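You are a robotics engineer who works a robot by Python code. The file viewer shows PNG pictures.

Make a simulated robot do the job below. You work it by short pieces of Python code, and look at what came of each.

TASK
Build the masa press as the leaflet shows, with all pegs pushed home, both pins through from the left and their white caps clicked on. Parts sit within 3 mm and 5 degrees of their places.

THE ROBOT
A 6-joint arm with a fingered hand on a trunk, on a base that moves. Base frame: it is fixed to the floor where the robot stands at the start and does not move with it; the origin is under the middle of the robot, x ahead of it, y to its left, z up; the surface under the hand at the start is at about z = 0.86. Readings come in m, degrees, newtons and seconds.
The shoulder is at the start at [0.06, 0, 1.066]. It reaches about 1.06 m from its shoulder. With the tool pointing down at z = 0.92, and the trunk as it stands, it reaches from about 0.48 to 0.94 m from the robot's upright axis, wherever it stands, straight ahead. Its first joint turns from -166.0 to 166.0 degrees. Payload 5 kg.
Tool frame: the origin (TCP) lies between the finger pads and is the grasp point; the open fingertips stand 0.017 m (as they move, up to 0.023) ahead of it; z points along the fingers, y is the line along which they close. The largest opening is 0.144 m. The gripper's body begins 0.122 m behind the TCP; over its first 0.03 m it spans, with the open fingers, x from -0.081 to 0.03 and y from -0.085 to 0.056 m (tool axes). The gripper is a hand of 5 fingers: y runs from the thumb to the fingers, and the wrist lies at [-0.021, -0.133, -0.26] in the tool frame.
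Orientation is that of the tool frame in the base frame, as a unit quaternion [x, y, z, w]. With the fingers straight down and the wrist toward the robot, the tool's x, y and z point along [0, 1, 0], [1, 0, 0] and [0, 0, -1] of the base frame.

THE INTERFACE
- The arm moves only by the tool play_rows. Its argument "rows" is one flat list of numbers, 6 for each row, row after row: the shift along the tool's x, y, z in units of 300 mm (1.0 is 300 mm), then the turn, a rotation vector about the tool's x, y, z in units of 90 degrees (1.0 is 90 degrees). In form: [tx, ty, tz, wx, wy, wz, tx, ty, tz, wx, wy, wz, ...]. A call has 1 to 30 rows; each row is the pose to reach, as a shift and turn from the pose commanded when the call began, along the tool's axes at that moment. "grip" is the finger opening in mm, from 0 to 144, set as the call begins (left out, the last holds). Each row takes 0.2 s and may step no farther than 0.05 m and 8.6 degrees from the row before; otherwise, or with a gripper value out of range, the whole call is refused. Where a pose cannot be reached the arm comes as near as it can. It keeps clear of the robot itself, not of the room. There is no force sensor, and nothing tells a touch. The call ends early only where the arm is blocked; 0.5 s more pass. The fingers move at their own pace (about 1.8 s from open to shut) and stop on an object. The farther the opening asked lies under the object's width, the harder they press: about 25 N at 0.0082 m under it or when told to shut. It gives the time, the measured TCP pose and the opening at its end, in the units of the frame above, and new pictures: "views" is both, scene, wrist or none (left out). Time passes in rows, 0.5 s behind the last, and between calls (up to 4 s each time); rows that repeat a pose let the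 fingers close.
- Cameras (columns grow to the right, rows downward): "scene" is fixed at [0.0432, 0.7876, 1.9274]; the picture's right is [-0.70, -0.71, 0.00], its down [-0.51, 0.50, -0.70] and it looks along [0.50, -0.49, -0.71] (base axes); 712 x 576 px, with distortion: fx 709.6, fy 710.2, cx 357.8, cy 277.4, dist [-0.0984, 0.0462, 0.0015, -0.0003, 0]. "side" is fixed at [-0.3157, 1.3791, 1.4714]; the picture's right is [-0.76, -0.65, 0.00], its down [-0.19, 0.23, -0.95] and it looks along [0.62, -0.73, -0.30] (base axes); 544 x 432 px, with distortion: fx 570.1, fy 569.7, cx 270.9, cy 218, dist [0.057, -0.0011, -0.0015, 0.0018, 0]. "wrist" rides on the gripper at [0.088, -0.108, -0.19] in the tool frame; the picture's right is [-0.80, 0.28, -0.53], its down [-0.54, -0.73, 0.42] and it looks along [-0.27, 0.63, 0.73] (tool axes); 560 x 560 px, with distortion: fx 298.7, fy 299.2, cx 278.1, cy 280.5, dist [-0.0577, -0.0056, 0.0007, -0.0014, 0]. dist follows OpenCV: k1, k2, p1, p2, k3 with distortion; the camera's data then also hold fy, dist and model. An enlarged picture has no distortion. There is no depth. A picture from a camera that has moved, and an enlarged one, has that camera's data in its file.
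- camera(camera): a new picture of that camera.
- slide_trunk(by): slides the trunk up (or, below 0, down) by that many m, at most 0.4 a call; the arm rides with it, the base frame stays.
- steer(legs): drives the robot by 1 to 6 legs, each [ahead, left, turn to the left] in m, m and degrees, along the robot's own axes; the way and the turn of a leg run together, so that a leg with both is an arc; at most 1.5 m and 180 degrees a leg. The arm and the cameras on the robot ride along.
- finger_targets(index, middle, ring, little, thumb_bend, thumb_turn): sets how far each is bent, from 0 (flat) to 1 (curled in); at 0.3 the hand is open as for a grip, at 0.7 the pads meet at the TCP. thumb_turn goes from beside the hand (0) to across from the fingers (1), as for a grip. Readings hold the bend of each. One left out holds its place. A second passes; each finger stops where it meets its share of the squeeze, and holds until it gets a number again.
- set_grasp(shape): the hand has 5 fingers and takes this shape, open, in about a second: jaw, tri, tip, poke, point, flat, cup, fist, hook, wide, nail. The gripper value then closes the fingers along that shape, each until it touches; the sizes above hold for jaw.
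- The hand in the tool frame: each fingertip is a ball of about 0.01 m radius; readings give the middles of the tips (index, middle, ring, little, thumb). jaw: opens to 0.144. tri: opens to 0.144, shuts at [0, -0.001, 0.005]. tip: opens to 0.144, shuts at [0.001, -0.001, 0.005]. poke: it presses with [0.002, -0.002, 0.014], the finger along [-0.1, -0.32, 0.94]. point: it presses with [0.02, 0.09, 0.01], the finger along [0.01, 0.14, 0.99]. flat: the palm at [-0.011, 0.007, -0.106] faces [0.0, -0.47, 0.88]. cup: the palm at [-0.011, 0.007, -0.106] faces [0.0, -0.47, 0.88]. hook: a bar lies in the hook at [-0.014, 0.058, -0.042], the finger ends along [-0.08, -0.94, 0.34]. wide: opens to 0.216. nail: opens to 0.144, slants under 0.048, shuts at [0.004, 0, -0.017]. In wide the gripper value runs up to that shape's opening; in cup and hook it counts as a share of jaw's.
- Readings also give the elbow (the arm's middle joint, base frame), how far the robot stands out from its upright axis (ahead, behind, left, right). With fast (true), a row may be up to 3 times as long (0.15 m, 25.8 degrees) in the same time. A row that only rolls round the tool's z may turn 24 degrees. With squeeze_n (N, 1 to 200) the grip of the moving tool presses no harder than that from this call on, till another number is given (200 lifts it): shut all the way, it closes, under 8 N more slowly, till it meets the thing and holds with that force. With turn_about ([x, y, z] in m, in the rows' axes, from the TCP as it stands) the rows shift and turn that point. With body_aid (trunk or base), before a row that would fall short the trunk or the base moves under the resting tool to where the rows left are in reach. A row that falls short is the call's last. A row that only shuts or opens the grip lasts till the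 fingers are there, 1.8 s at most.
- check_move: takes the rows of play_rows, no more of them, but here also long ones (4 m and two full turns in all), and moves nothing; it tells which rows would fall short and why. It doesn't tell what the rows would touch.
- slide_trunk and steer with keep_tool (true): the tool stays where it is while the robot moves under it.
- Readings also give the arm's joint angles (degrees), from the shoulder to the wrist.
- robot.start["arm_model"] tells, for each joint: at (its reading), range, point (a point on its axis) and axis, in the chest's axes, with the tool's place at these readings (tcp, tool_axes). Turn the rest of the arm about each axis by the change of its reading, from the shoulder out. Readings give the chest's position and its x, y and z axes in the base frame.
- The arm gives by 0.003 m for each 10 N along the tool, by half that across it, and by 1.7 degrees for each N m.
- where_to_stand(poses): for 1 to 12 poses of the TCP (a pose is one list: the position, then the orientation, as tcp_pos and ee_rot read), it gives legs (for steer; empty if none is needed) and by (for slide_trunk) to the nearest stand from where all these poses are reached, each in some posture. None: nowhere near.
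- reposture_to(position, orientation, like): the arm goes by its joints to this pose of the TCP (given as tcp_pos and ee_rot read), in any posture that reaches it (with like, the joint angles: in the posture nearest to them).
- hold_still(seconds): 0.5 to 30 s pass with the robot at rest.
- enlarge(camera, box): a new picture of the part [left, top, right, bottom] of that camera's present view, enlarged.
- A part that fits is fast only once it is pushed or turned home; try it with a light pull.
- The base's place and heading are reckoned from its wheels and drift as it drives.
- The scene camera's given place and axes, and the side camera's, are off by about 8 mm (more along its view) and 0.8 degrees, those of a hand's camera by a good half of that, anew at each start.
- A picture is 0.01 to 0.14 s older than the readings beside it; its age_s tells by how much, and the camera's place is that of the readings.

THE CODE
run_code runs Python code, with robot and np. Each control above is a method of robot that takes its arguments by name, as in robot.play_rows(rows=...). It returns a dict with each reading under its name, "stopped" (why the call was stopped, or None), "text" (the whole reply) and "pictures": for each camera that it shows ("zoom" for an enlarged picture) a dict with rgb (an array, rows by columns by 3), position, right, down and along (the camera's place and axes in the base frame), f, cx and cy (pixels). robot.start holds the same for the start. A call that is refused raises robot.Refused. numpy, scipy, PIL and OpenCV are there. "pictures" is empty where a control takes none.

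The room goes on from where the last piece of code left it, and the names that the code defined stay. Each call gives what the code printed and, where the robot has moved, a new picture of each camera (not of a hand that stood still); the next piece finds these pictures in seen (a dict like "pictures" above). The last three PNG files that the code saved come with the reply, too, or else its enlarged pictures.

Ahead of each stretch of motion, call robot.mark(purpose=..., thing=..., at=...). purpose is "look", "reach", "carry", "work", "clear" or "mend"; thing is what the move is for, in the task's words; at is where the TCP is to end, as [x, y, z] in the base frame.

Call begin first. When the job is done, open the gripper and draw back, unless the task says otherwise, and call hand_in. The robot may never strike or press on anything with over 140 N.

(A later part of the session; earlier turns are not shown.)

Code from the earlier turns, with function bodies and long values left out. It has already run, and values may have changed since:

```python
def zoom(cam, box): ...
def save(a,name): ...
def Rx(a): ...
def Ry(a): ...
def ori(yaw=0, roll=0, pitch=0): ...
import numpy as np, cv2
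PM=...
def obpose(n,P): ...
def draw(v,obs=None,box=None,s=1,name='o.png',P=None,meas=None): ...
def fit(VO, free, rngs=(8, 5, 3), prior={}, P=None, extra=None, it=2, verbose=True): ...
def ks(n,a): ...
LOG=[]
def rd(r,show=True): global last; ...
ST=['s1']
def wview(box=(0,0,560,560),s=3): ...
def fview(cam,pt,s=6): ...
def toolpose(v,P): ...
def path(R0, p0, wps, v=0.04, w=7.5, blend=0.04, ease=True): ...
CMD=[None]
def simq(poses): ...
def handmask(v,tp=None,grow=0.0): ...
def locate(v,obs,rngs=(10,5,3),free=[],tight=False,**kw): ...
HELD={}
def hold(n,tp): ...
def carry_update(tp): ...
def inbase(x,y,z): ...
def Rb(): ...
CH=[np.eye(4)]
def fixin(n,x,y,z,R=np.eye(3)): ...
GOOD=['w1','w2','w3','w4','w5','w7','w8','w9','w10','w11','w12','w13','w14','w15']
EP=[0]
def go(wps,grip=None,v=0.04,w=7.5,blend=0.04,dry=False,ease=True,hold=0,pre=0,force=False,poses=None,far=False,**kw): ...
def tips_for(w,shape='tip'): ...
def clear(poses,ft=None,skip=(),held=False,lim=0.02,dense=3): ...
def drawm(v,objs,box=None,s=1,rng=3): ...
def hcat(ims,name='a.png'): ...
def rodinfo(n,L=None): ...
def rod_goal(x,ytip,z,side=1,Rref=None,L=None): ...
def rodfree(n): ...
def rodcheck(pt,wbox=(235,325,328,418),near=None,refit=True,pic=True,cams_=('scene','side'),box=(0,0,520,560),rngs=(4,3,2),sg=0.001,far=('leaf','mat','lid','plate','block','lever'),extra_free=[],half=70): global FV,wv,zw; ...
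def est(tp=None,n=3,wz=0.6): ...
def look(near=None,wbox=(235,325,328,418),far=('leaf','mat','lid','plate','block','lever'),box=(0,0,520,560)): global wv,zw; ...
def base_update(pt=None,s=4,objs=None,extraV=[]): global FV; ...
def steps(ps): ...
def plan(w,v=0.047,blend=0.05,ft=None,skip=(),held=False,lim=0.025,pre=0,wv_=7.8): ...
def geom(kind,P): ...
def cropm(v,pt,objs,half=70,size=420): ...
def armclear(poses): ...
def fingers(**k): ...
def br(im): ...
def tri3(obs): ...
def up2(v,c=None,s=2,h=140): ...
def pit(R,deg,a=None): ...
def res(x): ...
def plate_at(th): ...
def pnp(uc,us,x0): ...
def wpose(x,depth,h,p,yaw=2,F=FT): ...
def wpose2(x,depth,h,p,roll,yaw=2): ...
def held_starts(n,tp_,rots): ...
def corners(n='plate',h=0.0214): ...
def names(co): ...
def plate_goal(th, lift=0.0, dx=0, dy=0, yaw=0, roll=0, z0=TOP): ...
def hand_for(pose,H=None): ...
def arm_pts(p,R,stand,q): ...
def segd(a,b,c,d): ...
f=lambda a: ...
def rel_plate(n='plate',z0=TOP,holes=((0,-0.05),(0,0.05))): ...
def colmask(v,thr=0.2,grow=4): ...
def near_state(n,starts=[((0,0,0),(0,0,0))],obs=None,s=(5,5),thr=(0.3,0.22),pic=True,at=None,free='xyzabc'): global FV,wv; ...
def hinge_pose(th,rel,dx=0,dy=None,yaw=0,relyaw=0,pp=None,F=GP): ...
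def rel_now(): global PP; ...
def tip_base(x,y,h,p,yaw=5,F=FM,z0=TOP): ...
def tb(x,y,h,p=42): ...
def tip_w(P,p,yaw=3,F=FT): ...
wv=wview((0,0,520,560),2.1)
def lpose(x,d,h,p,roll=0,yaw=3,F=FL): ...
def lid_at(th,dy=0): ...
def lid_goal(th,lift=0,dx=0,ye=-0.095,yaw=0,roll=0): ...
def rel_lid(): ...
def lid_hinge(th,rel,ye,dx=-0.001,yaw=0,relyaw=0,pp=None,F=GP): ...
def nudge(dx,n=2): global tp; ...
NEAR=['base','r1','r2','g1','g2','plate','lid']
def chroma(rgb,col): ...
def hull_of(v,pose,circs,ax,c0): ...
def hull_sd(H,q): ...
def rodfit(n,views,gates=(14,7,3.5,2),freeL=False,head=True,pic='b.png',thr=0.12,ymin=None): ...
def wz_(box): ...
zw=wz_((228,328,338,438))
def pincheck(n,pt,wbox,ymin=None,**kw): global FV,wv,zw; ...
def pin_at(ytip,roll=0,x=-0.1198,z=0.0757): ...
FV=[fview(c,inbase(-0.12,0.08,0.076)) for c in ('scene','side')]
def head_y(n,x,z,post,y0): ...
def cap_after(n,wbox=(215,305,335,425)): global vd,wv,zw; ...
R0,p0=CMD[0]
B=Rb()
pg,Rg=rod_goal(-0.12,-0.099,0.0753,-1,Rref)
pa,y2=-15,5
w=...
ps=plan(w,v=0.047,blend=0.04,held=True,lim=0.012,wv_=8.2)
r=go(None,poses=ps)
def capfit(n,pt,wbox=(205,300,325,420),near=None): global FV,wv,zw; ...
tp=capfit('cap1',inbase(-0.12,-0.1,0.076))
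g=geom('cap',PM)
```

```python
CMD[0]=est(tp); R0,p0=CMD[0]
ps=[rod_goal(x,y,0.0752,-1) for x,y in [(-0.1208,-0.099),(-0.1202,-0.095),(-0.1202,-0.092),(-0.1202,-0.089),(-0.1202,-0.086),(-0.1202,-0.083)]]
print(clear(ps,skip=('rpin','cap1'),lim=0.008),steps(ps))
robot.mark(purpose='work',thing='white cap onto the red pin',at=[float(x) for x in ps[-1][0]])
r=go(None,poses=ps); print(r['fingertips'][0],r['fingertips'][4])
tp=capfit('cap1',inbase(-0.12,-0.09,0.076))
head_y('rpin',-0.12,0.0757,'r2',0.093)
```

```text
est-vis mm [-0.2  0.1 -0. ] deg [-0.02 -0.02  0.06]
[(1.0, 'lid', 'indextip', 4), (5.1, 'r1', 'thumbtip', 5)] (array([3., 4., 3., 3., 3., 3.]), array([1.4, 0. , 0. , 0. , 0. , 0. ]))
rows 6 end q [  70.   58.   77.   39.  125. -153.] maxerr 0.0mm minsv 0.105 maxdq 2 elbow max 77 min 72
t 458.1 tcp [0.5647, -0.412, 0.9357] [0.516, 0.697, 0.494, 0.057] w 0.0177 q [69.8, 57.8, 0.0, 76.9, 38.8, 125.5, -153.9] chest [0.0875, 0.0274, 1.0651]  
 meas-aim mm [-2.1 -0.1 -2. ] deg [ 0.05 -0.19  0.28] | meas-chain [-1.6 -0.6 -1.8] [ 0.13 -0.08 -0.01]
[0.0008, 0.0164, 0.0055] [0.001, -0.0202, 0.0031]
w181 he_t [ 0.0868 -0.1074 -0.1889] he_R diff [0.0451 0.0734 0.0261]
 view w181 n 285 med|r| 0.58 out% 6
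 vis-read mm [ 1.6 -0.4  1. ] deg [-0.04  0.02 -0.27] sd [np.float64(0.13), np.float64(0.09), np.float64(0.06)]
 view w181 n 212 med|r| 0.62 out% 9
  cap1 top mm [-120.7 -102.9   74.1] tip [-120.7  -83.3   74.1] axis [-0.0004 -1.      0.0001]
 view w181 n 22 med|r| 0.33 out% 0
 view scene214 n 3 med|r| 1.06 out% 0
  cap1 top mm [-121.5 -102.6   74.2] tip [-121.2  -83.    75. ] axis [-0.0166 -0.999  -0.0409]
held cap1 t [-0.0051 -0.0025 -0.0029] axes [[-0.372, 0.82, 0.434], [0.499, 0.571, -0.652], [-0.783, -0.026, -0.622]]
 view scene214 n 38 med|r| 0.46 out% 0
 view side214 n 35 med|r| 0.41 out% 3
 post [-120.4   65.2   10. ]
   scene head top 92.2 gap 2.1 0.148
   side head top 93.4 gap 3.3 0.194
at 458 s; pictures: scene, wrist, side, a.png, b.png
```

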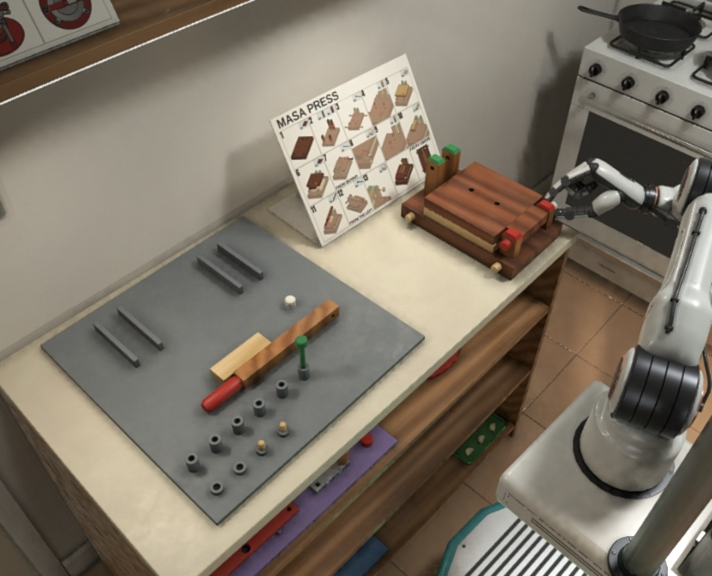

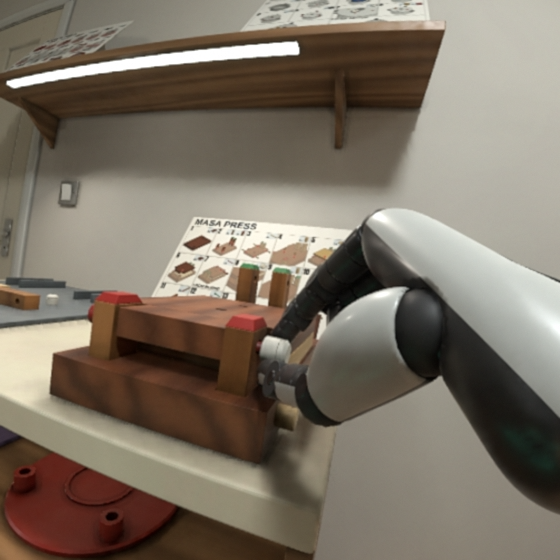

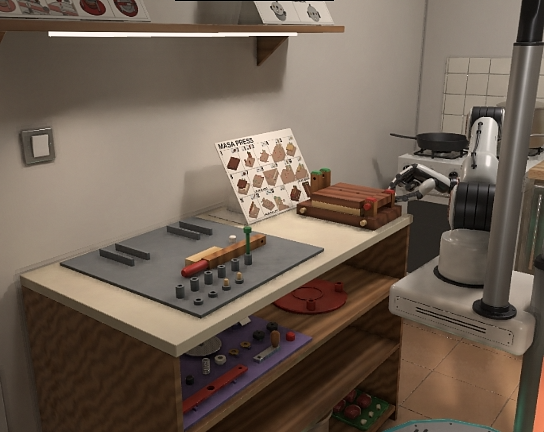

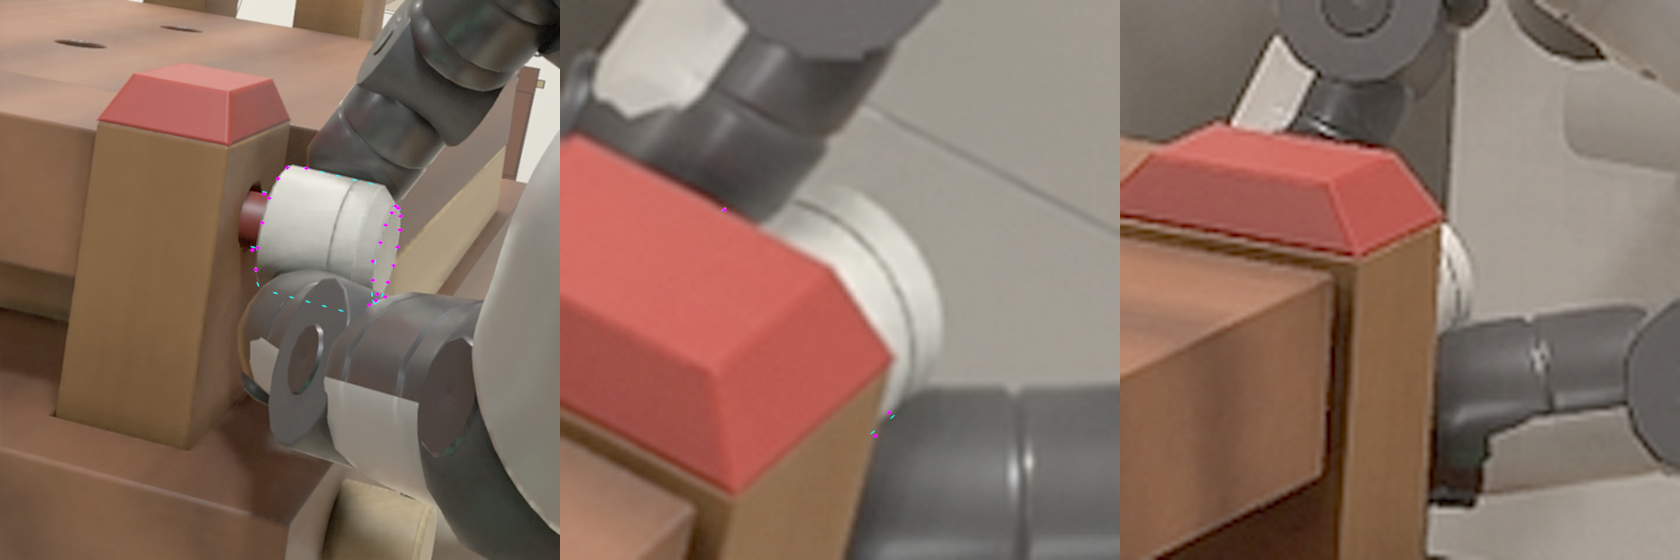

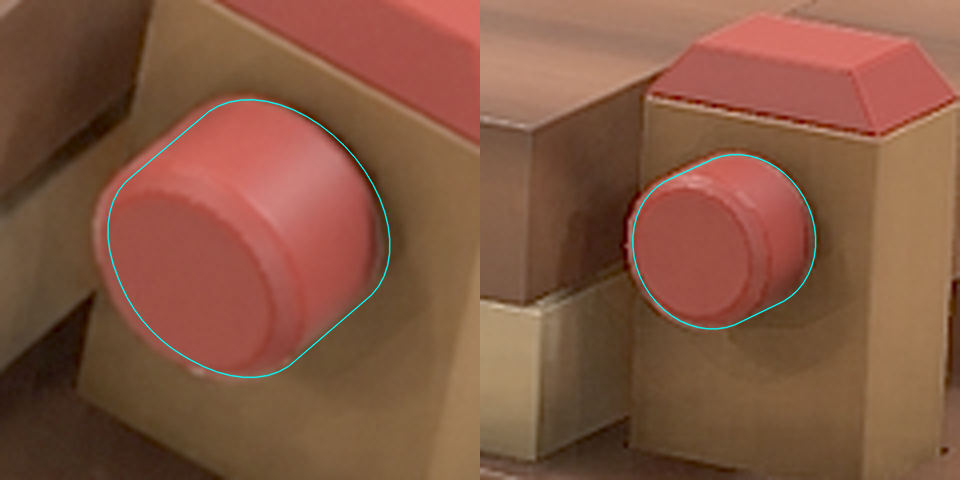

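```python
R0,p0=CMD[0]
ps=[(p0+B@np.array([0.0005,dy,0.0008]),R0) for dy in (0.002,0.004,0.0055)]
robot.mark(purpose='work',thing='white cap onto the red pin',at=[float(x) for x in ps[-1][0]])
r=go(None,poses=ps); print(r['fingertips'][0],r['fingertips'][4])
tp=capfit('cap1',inbase(-0.12,-0.09,0.076))
head_y('rpin',-0.12,0.0757,'r2',0.094)
```

```text
rows 3 end q [  70.   57.   78.   40.  125. -154.] maxerr 0.0mm minsv 0.109 maxdq 1 elbow max 78 min 77
t 458.9 tcp [0.5662, -0.4066, 0.9387] [0.516, 0.698, 0.494, 0.058] w 0.0169 q [69.6, 57.0, 0.0, 78.2, 39.0, 125.2, -154.2] chest [0.0875, 0.0273, 1.0651]  
 meas-aim mm [-1.2 -0.1  0.2] deg [-0.07 -0.27  0.29] | meas-chain [-0.6 -0.6  0.3] [ 0.05 -0.19 -0.01]
[0.0008, 0.0164, 0.0055] [-0.0007, -0.0199, 0.0025]
w182 he_t [ 0.087  -0.1091 -0.1906] he_R diff [0.078  0.1211 0.1038]
 view w182 n 274 med|r| 0.58 out% 6
 vis-read mm [ 0.9 -1.1 -0.1] deg [ 0.05  0.1  -0.22] sd [np.float64(0.13), np.float64(0.09), np.float64(0.06)]
 view w182 n 217 med|r| 0.69 out% 9
  cap1 top mm [-120.9  -98.    76.2] tip [-120.6  -78.4   77. ] axis [-0.0154 -0.9991 -0.0404]
 view w182 n 23 med|r| 0.52 out% 9
  cap1 top mm [-120.5  -98.3   76. ] tip [-120.2  -78.7   76.5] axis [-0.0146 -0.9996 -0.0253]
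held cap1 t [-0.0056 -0.0024 -0.0028] axes [[-0.369, 0.82, 0.437], [0.51, 0.572, -0.643], [-0.777, -0.014, -0.629]]
 view scene215 n 38 med|r| 0.38 out% 0
 view side215 n 34 med|r| 0.33 out% 3
 post [-120.3   65.3   10. ]
   scene head top 93.0 gap 2.9 0.151
   side head top 94.0 gap 3.9 0.195
at 459 s; pictures: scene, wrist, side, a.png, b.png
```

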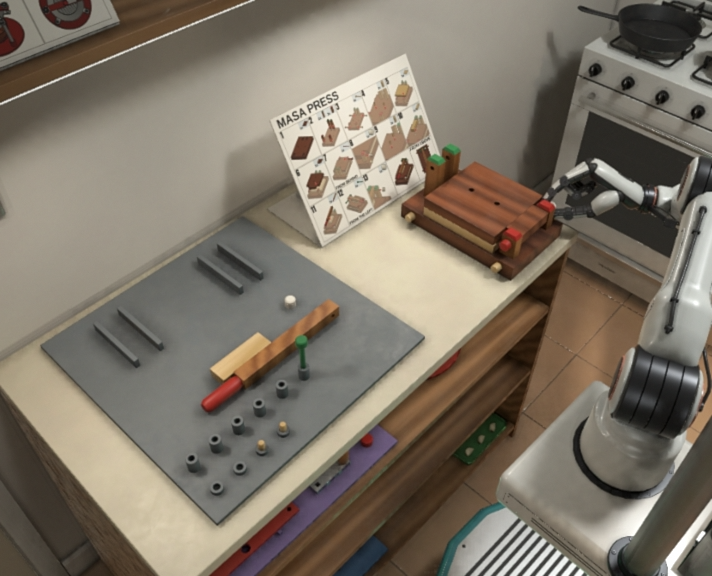

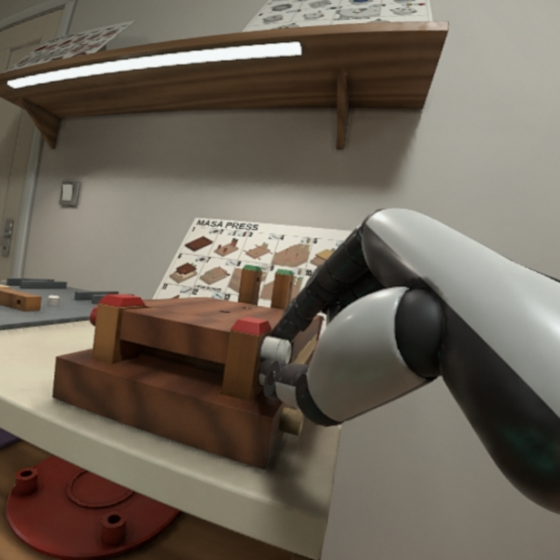

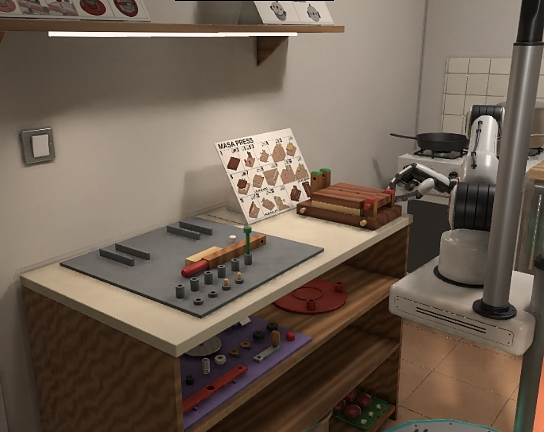

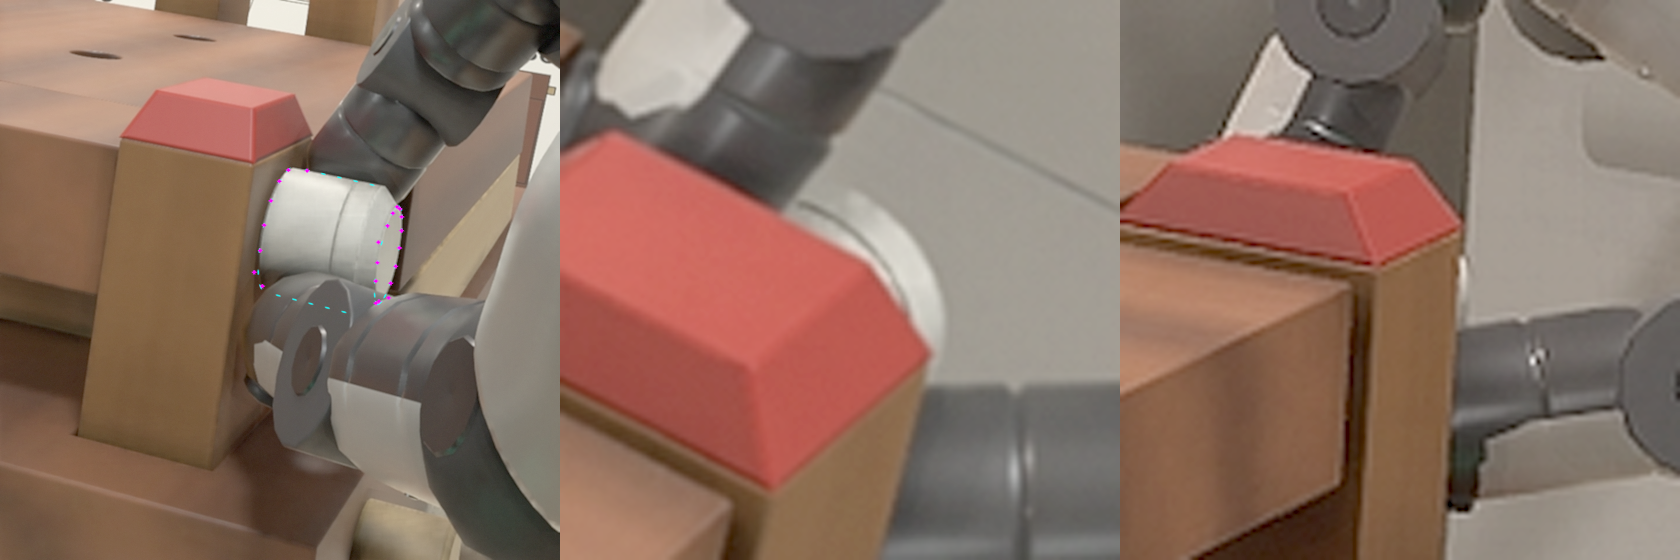

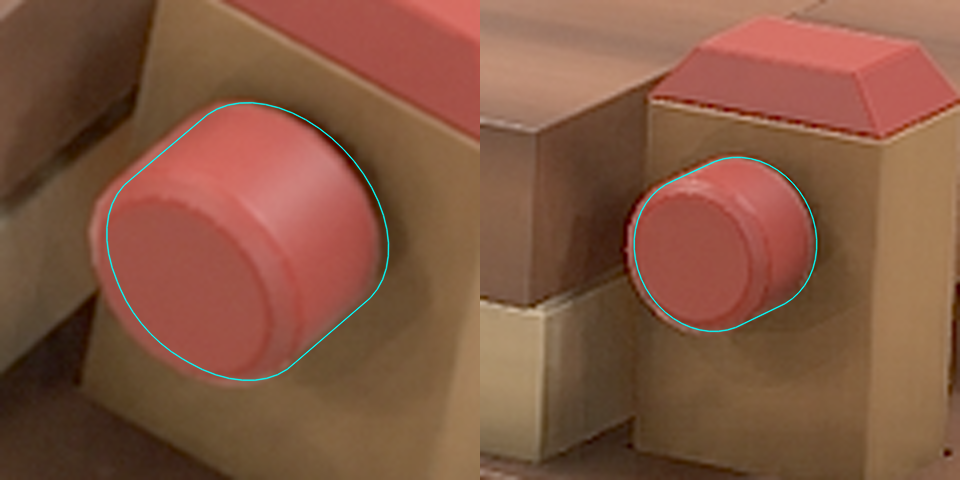

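```python
for l in LOG:
    if l.get('shape')=='wide' and l['width']>0.12: print(l['clock'],l['width'],l['fingertips'],l['bend'])
z=zoom('wrist',(60,270,160,370)); z.update(cam='wrist',id=wv['id'],st=wv['st'],rd=wv['rd']); fixin('rpin',-0.12,0.0945,0.0753,Rx(-90)); save(br(draw(z,['rpin','r2'],name=None)),'a.png')
```

```text
238.0 0.204 [[0.0086, 0.116, -0.0236], [-0.0151, 0.1087, -0.019], [-0.0406, 0.105, -0.0224], [-0.0661, 0.0993, -0.0414], [-0.002, -0.1146, -0.0188]] [0.14, 0.2, 0.19, 0.12, 0.0, 1.0]
241.2 0.2153 [[0.008, 0.1167, -0.0245], [-0.0144, 0.1179, -0.024], [-0.0382, 0.1196, -0.0293], [-0.0657, 0.1126, -0.0569], [0.0002, -0.1203, -0.0233]] [0.14, 0.15, 0.12, 0.0, 0.0, 1.0]
243.2 0.2008 [[0.0084, 0.1106, -0.0168], [-0.0159, 0.1107, -0.0162], [-0.0392, 0.1122, -0.0218], [-0.0634, 0.1073, -0.0501], [0.0002, -0.112, -0.0179]] [0.18, 0.18, 0.16, 0.02, 0.0, 1.0]
244.3 0.2008 [[0.0084, 0.1106, -0.0168], [-0.0159, 0.1107, -0.0162], [-0.0392, 0.1122, -0.0218], [-0.0634, 0.1073, -0.0501], [0.0002, -0.112, -0.0179]] [0.18, 0.18, 0.16, 0.02, 0.0, 1.0]
309.8 0.2152 [[0.0087, 0.1171, -0.0254], [-0.016, 0.1179, -0.0238], [-0.0395, 0.1189, -0.0284], [-0.0649, 0.1126, -0.0548], [0.0001, -0.119, -0.0222]] [0.14, 0.15, 0.12, 0.0, 0.0, 1.0]
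at 459 s; pictures: a.png
```

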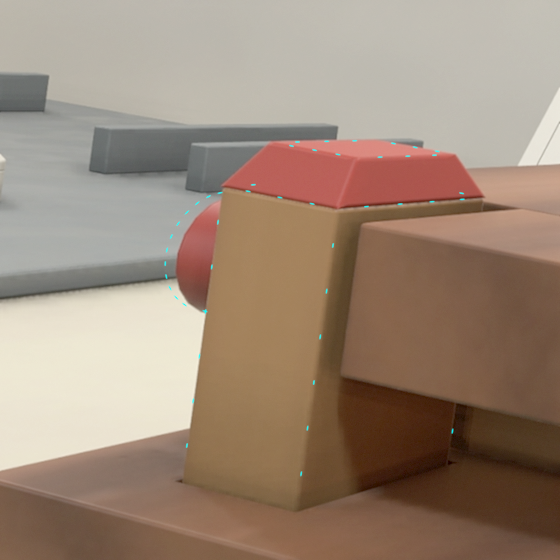

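```python
R0,p0=CMD[0]; p1=p0+B@np.array([0,0.0013,-0.0008])
robot.mark(purpose='work',thing='white cap onto the red pin',at=[float(x) for x in p1])
go(None,poses=[(p1,R0)])
pb=p1+B@np.array([-0.004,-0.032,0.003])
ps=[(p1,R0)]*3+path(R0,p1,[(p1+B@[-0.0005,-0.012,0],R0),(pb,R0)],0.011,7.5,0.004)
print(clear(ps,ft=tips_for(0.029),skip=('cap1','rpin'),lim=0.006))
robot.mark(purpose='clear',thing='white cap on the red pin',at=[float(x) for x in pb])
r=go(None,poses=ps,grip=29); print(r['fingertips'][0],r['fingertips'][4]); HELD.clear()
fixin('cap1',-0.12,-0.0972,0.0752,Rx(90))
tp=look(wbox=(170,280,300,410),far=('leaf','mat')); save(br(draw(zw,['cap1','r1'],name=None)),'a.png')
```

```text
rows 1 end q [  69.   57.   78.   40.  125. -154.] maxerr 0.0mm minsv 0.111 maxdq 1 elbow max 78 min 78
t 459.3 tcp [0.5666, -0.4063, 0.9383] [0.516, 0.698, 0.494, 0.058] w 0.017 q [69.6, 56.9, 0.0, 78.5, 39.0, 125.2, -154.3] chest [0.0874, 0.0272, 1.0651]  
 meas-aim mm [-0.7 -1.1  0.6] deg [-0.07 -0.27  0.29] | meas-chain [-0.1 -1.5  0.6] [ 0.05 -0.18 -0.  ]
[(-3.8, 'lid', 'indextip', 1), (-2.1, 'r1', 'thumbtip', 0), (5.6, 'base', 'thumbtip', 0)]
rows 8 end q [  71.   61.   70.   38.  127. -151.] maxerr 0.0mm minsv 0.102 maxdq 2 elbow max 79 min 70
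t 462.2 tcp [0.562, -0.4358, 0.9391] [0.515, 0.698, 0.494, 0.057] w 0.0256 q [70.8, 60.7, 0.0, 70.5, 37.6, 127.5, -151.5] chest [0.0875, 0.0273, 1.0651]  
 meas-aim mm [-1.1  1.3 -1.6] deg [-0.01 -0.24  0.42] | meas-chain [-0.5  0.8 -1.6] [ 0.1  -0.15  0.13]
[-0.0003, 0.0251, 0.0061] [0.0002, -0.0241, 0.0041]
w183 he_t [ 0.0866 -0.1081 -0.1906] he_R diff [0.1088 0.1887 0.0777]
 view w183 n 305 med|r| 0.63 out% 6
 vis-read mm [ 0.2 -1.2  1.8] deg [ 0.04  0.1  -0.32] sd [np.float64(0.13), np.float64(0.1), np.float64(0.07)]
 pinch in base mm [-121.8 -117.9   78.8]
at 462 s; pictures: scene, wrist, side, a.png
```

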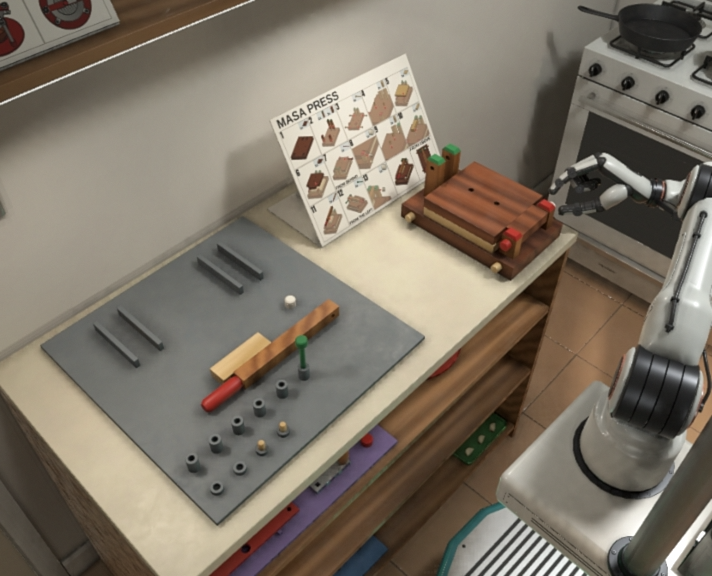

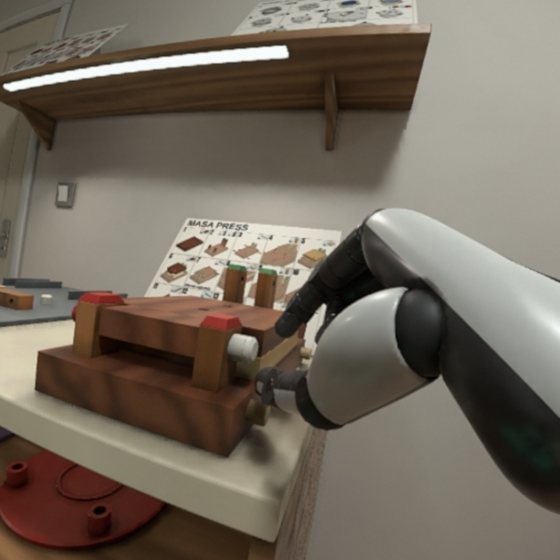

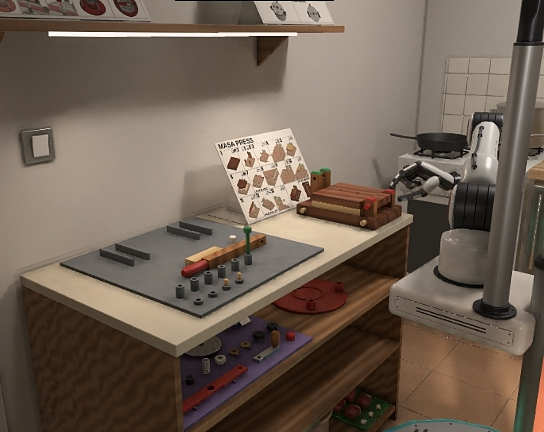

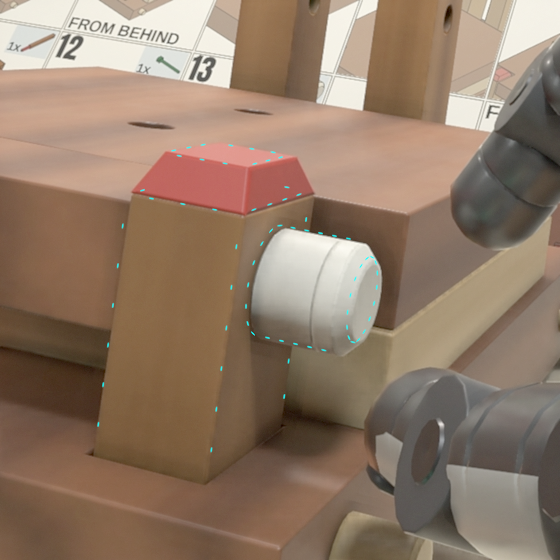

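```python
CMD[0]=est(tp); R0,p0=CMD[0]
FW=[[0.0085,0.115,-0.022],[-0.015,0.115,-0.021],[-0.039,0.116,-0.026],[-0.065,0.111,-0.054],[0,-0.117,-0.021]]
for ry in (0,10,20):
    Rw=B@Ry(ry)@ori(-92.3); pw=inbase(-0.12,-0.0025,0.0765)-Rw@np.array([0.0043,0,-0.012])
    top=pw+[0,0,0.09]
    w=[(p0+B@[-0.005,-0.015,0.05],B@Ry(-40)@ori(0,33)),(np.array([0.59,-0.40,1.06]),ori(-25,15,-8)),(np.array([0.60,-0.33,1.05]),ori(-65,0,-12)),(top,Rw)]
    ps=plan(w,v=0.047,blend=0.04,lim=0.03,wv_=8.2); print(armclear(ps))
    ps2=path(Rw,top,[(pw,Rw)],0.03); print('  down',simq(ps+ps2)[0],clear(ps2,ft=FW,lim=0.02))
```

```text
est-vis mm [ 0.2 -0.3 -0.3] deg [-0.03 -0.01 -0.01]
n 19 maxstep 28.0 8.0 | rows 19 end q [ 24.   4. 111. -59.  65.  70.] maxerr 0.0mm minsv 0.104 maxdq 16 elbow max 111 min 72
  [(19.2, 'cap1', 'thumbtip', 0), (25.9, 'lid', 'indextip', 0)]
{}
  down rows 24 end q [ 24.  11. 117. -63.  55.  84.] maxerr 0.0mm minsv 0.102 maxdq 16 elbow max 117 min 72 [(2.0, 'rpin', 'thumbtip', 4), (4.7, 'r2', 'thumb', 4), (7.2, 'cap1', 'indextip', 4), (13.0, 'lid', 'thumbtip', 4), (13.1, 'r1', 'indextip', 4)]
n 19 maxstep 28.0 8.0 | rows 19 end q [ 22.  10. 104. -64.  78.  61.] maxerr 0.0mm minsv 0.104 maxdq 16 elbow max 104 min 72
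  [(19.2, 'cap1', 'thumbtip', 0), (26.0, 'lid', 'indextip', 0)]
{}
  down rows 24 end q [ 22.  16. 110. -65.  67.  74.] maxerr 0.0mm minsv 0.104 maxdq 16 elbow max 110 min 72 [(2.0, 'rpin', 'thumbtip', 4), (3.6, 'r2', 'thumb', 4), (7.2, 'cap1', 'indextip', 4), (8.7, 'lid', 'thumbtip', 4), (12.4, 'r1', 'indextip', 4)]
n 20 maxstep 27.0 7.8 | rows 20 end q [ 20.  17.  97. -70.  90.  52.] maxerr 0.0mm minsv 0.104 maxdq 16 elbow max 101 min 72
  [(19.1, 'cap1', 'thumbtip', 0), (25.6, 'lid', 'indextip', 0)]
{}
  down rows 25 end q [ 20.  22. 102. -69.  80.  64.] maxerr 0.0mm minsv 0.104 maxdq 16 elbow max 102 min 72 [(1.9, 'rpin', 'thumbtip', 4), (2.3, 'r2', 'thumb', 4), (4.4, 'lid', 'thumbtip', 4), (7.2, 'cap1', 'indextip', 4), (11.2, 'r1', 'indextip', 4)]
at 462 s; pictures: none, as the robot has not moved
```

```python
Rw=B@Ry(3)@ori(-92.3); pw=inbase(-0.12,-0.0025,0.0765)-Rw@np.array([0.0043,0,-0.012]); top=pw+[0,0,0.085]
w=[(p0+B@[-0.005,-0.015,0.05],B@Ry(-40)@ori(0,33)),(np.array([0.59,-0.40,1.05]),ori(-25,15,-8)),(np.array([0.60,-0.33,1.04]),ori(-65,0,-10)),(top,Rw)]
ps=plan(w,v=0.047,blend=0.04,lim=0.03,wv_=8.3)
print(clear([(top,Rw)],ft=[[0.009,0.082,0.005],[-0.016,0.082,0.006],[-0.039,0.083,0],[-0.061,0.08,-0.027],[0,-0.083,0.003]],lim=0.06))
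robot.mark(purpose='reach',thing='red pin and its white cap',at=[float(x) for x in pw])
go(None,poses=ps)
r=rd(robot.set_grasp(shape='wide')); LOG[-1].update(chain=CH[0].copy(),st=ST[0],ep=EP[0]); print(r['fingertips'])
tp=look(wbox=None,far=('leaf','mat'))
FV=[fview(c,inbase(-0.12,0,0.13),4) for c in ('scene','side')]
hcat([br(draw(v,['rpin','cap1'],name=None)) for v in FV],'a.png')
```

```text
n 19 maxstep 27.0 7.9 | rows 19 end q [ 23.   6. 109. -61.  68.  68.] maxerr 0.0mm minsv 0.104 maxdq 17 elbow max 109 min 72
  [(19.1, 'cap1', 'thumbtip', 0), (25.8, 'lid', 'indextip', 0)]
[(36.0, 'r1', 'indextip', 0), (36.4, 'r2', 'thumbtip', 0), (47.2, 'cap1', 'indextip', 0), (48.3, 'rpin', 'thumbtip', 0), (50.4, 'lid', 'indextip', 0)]
rows 19 end q [ 23.   6. 109. -61.  68.  68.] maxerr 0.0mm minsv 0.104 maxdq 17 elbow max 109 min 72
t 467.0 tcp [0.5622, -0.3179, 1.0095] [0.999, -0.024, -0.025, -0.003] w 0.0286 q [23.7, 5.8, 0.0, 109.9, -60.2, 67.4, 67.3] chest [0.0889, 0.0271, 1.0652]  
 meas-aim mm [-0.8 -0.1 -0.2] deg [ 0.35 -0.07  0.24] | meas-chain [-0.8 -0.9 -0.3] [0.15 0.02 0.12]
t 467.9 tcp [0.5622, -0.3175, 1.0097] [0.999, -0.022, -0.024, -0.002] w 0.2048 q [23.6, 5.7, 0.0, 110.0, -60.2, 67.3, 67.4] chest [0.0889, 0.0272, 1.0652]  
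[[0.0044, 0.1142, -0.0214], [-0.0157, 0.114, -0.0217], [-0.0404, 0.1079, -0.0226], [-0.0663, 0.1008, -0.0426], [-0.0013, -0.1173, -0.0204]]
w184 he_t [ 0.088  -0.1083 -0.1899] he_R diff [0.0628 0.2991 0.0883]
 view w184 n 177 med|r| 0.98 out% 12
 vis-read mm [-0.4 -0.3  0.5] deg [ 0.03 -0.31 -0.35] sd [np.float64(0.11), np.float64(0.09), np.float64(0.15)]
 pinch in base mm [-125.6   -2.3  145.3]
at 468 s; pictures: scene, wrist, side, a.png
```

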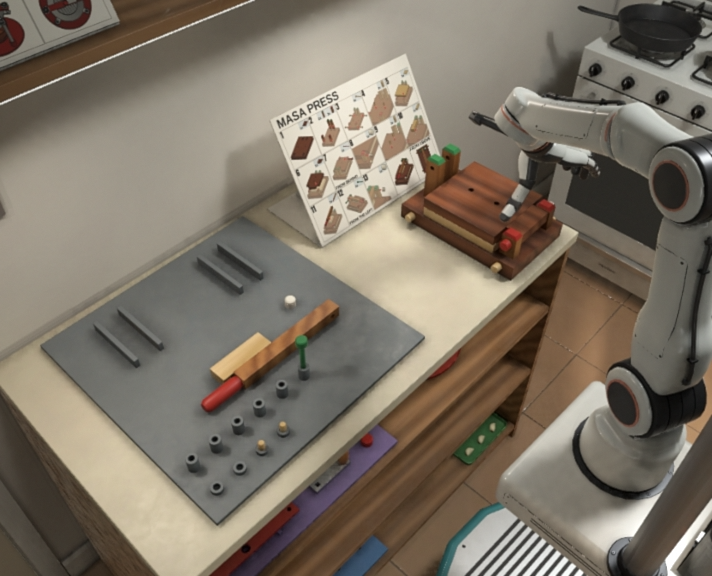

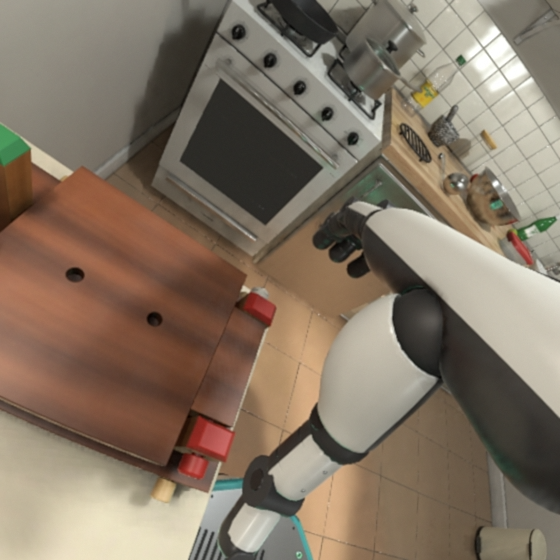

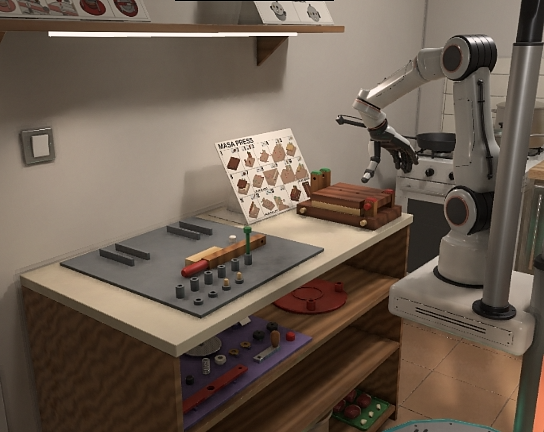

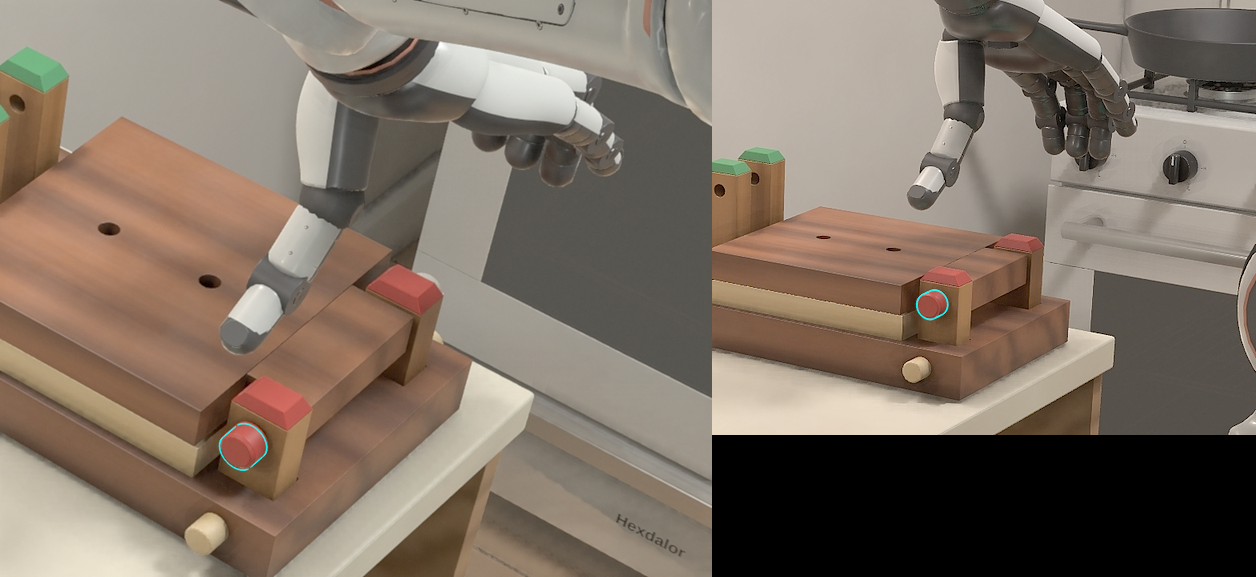

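```python
I=sorted({(l['bend'][0],tuple(l['fingertips'][0])) for l in LOG if 'bend' in l and l['bend'][0]<0.42}); T=sorted({(l['bend'][4],tuple(l['fingertips'][4])) for l in LOG if 'bend' in l and l['bend'][4]<0.42 and l['bend'][5]>0.9})
print(I); print(T)
for nm,a,b_ in [('tip',(240,333),(209,195)),('IP',(278,283),(226,166)),('MCP',(332,205),(251,112))]:
    X,e=tri3([(FV[0],np.array(a,float)),(FV[1],np.array(b_,float))]); print(nm,(tp[0].T@(X-tp[1])*1000).round(0),e)
```

```text
[(0.0, (0.017, 0.1353, -0.0348)), (0.08, (0.013, 0.1221, -0.0182)), (0.11, (0.0128, 0.1189, -0.016)), (0.14, (0.008, 0.1167, -0.0245)), (0.14, (0.0086, 0.116, -0.0236)), (0.14, (0.0087, 0.1171, -0.0254)), (0.16, (0.0044, 0.1142, -0.0214)), (0.16, (0.0114, 0.1088, -0.0089)), (0.17, (0.0116, 0.1096, -0.0102)), (0.18, (0.0084, 0.1106, -0.0168)), (0.22, (0.0107, 0.1001, -0.0034)), (0.23, (0.0107, 0.101, -0.0096)), (0.3, (0.0002, 0.0813, 0.0038)), (0.32, (-0.0006, 0.076, 0.0065)), (0.32, (0.0007, 0.0757, 0.0062)), (0.33, (0.0082, 0.0811, 0.0017)), (0.34, (0.0072, 0.0757, 0.0029)), (0.34, (0.0089, 0.0762, 0.0027)), (0.37, (0.009, 0.0706, 0.0062)), (0.37, (0.0134, 0.0687, 0.0054)), (0.38, (0.0086, 0.0683, 0.0064)), (0.38, (0.0098, 0.068, 0.0053)), (0.38, (0.0101, 0.069, 0.0048)), (0.39, (0.0087, 0.0657, 0.0057)), (0.4, (0.0075, 0.0643, 0.0061)), (0.4, (0.0083, 0.0633, 0.0052)), (0.4, (0.0085, 0.0644, 0.005)), (0.41, (0.0077, 0.062, 0.0056)), (0.41, (0.0078, 0.0624, 0.005)), (0.41, (0.0079, 0.062, 0.005)), (0.41, (0.0085, 0.0615, 0.0063)), (0.41, (0.0085, 0.0621, 0.0058)), (0.41, (0.0088, 0.0624, 0.0049)), (0.41, (0.0112, 0.0627, 0.0049))]
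[(0.0, (-0.002, -0.1146, -0.0188)), (0.0, (-0.0013, -0.1173, -0.0204)), (0.0, (0.0001, -0.119, -0.0222)), (0.0, (0.0002, -0.1203, -0.0233)), (0.0, (0.0002, -0.112, -0.0179)), (0.2, (-0.0261, -0.0867, -0.0031)), (0.21, (-0.026, -0.0839, -0.0021)), (0.22, (-0.027, -0.0979, -0.0079)), (0.24, (-0.0261, -0.0867, -0.0031)), (0.29, (-0.0248, -0.0781, -0.0004)), (0.31, (0.0003, -0.0828, 0.0034)), (0.32, (-0.0243, -0.0744, 0.0014)), (0.32, (-0.024, -0.0732, 0.0016)), (0.32, (-0.0138, -0.0302, 0.0068)), (0.32, (0.0003, -0.0828, 0.0034)), (0.33, (0.0002, -0.0807, 0.0023)), (0.36, (-0.0185, -0.0483, 0.005)), (0.37, (-0.0205, -0.0561, 0.0014)), (0.37, (-0.0191, -0.0499, 0.0014))]
tip [  -0. -119.  -22.] [[0.7, 0.1], [-0.5, -0.0]]
IP [ -2. -95. -42.] [[-0.8, -0.1], [0.5, 0.0]]
MCP [-11. -72. -82.] [[-1.4, -0.2], [0.9, -0.0]]
at 468 s; pictures: none, as the robot has not moved
```

```python
robot.mark(purpose='reach',thing='red pin and its white cap',at=[float(x) for x in pw])
r=fingers(index=0.0,thumb_bend=0.2)
tp=look(wbox=None,far=('leaf','mat'))
FV=[fview(c,inbase(-0.12,0,0.13),4) for c in ('scene','side')]
hcat([br(v['rgb']) for v in FV],'a.png')
```

```text
t 469.3 tcp [0.5607, -0.3181, 1.009] [0.999, -0.026, -0.024, -0.002] w 0.2049 q [23.5, 5.9, 0.0, 109.9, -60.4, 67.8, 67.8] chest [0.089, 0.0272, 1.0652]  
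[[0.0148, 0.1247, -0.026], [-0.0161, 0.1178, -0.0243], [-0.0392, 0.1201, -0.0306], [-0.0662, 0.1137, -0.0566], [-0.0257, -0.0907, -0.0043]] [0.09, 0.15, 0.12, 0.0, 0.29, 1.0] 0.2049
w185 he_t [ 0.0895 -0.1088 -0.1885] he_R diff [0.0256 0.1568 0.0906]
 view w185 n 186 med|r| 1.32 out% 18
 vis-read mm [ 0.9 -0.4 -0.1] deg [ 0.13 -0.42 -0.13] sd [np.float64(0.11), np.float64(0.09), np.float64(0.16)]
 pinch in base mm [-125.8   -3.1  143.9]
at 469 s; pictures: scene, wrist, side, a.png
```

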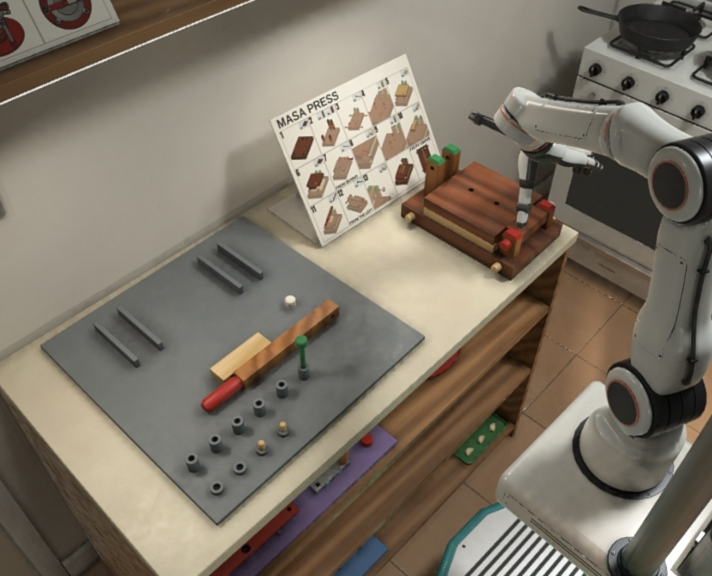

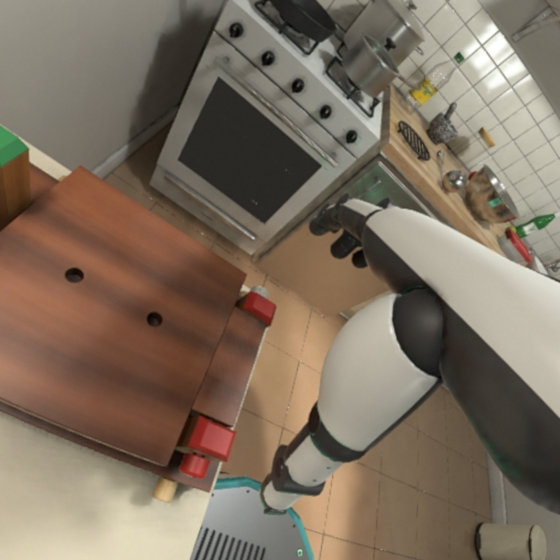

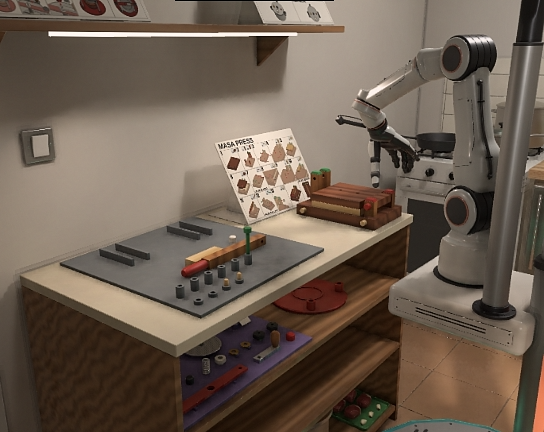

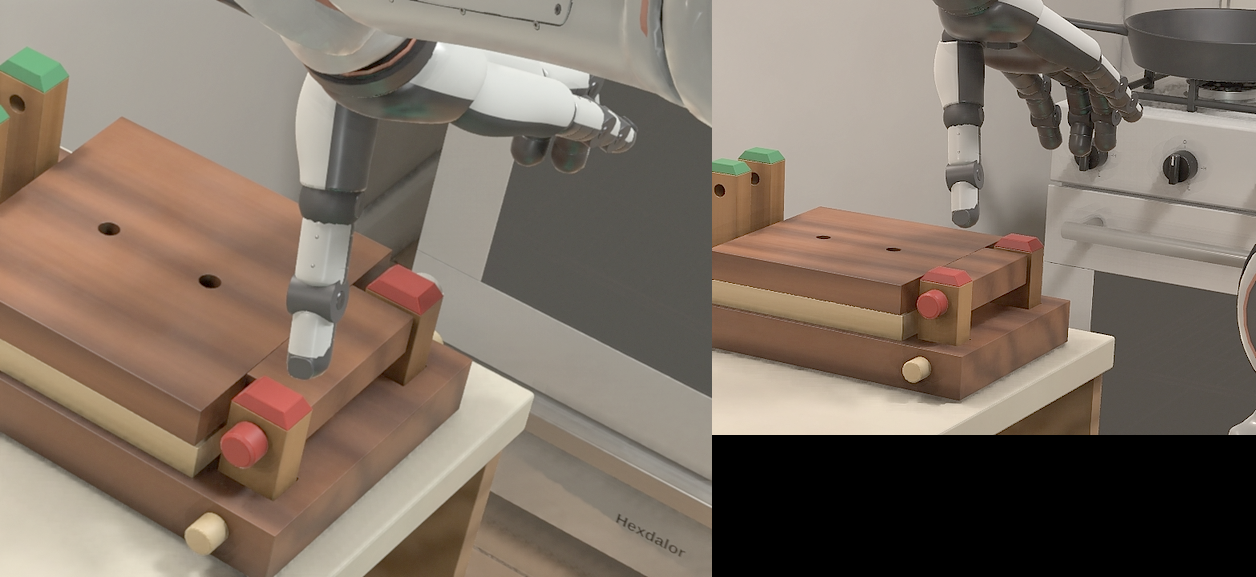

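```python
c=robot.camera(camera='side'); print({k:v for k,v in c.items() if k not in('pictures','text')}.keys())
if 'fingertips' in c: print(c['fingertips'],c['bend'])
base_update(objs=['base','r1','r2','g1','g2','plate']); B=Rb()
tp=near_state('lid',obs=['base','r1','r2','g1','g2','plate','table'],free='xyc'); HELD.clear(); rel_lid()
save(br(drawm(wv,['base','lid','r1','r2','g1','g2','rpin','cap1']))[300:,:900],'a.png')
```

```text
dict_keys(['stopped', 'taken'])
 view scene220 n 274 med|r| 0.59 out% 4
 view side220 n 268 med|r| 0.4 out% 4
 base moved mm [-0.  -0.1] deg 0.02 now [ 0.728  -0.2901  0.8547] 2.14
w186 he_t [ 0.0895 -0.1088 -0.1885] he_R diff [0.0256 0.1568 0.0906]
 view w186 n 120 med|r| 0.69 out% 4
 vis-read mm [ 2.3 -0.8  1.6] deg [ 0.09  0.26 -0.19] sd [np.float64(0.13), np.float64(0.07), np.float64(0.14)]
 view w186 n 76 med|r| 0.54 out% 0
 view side220 n 92 med|r| 0.37 out% 1
 view scene220 n 97 med|r| 0.37 out% 0
 t [ 0.7295 -0.2911  0.9176] rot [ 0.06 -0.01  2.62] z [-0.0002 -0.001   1.    ]
tips in board frame [[-116.7, -126.7, 112.7], [-147.2, -118.2, 112.6], [-170.0, -119.4, 120.2], [-195.2, -111.7, 147.6], [-147.0, 90.6, 93.7]]
held lid t [ 0.1307 -0.0076  0.0809] axes [[0.997, -0.052, -0.054], [-0.052, -0.999, 0.005], [-0.054, -0.002, -0.999]]
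yaw 0.48 roll -0.02 tilt 0.06 | FF [-92.7 -96.8  -0. ] BF [ 97.3 -95.2   0. ] FN [-94.3  93.2   0.2] BN [95.7 94.7  0.2] holes [array([-118.4,  -54.1,    0. ]), array([-119.3,   49.9,    0.1])]
 tab hole R [-118.4  -54.1   12.8] L [-119.3   49.9   12.9] | tab right top [-118.1  -54.1   25.4] left bottom [-119.    49.9    0.1] centre [ 1.5 -1.   0.1]
at 469 s; pictures: b.png, a.png
```

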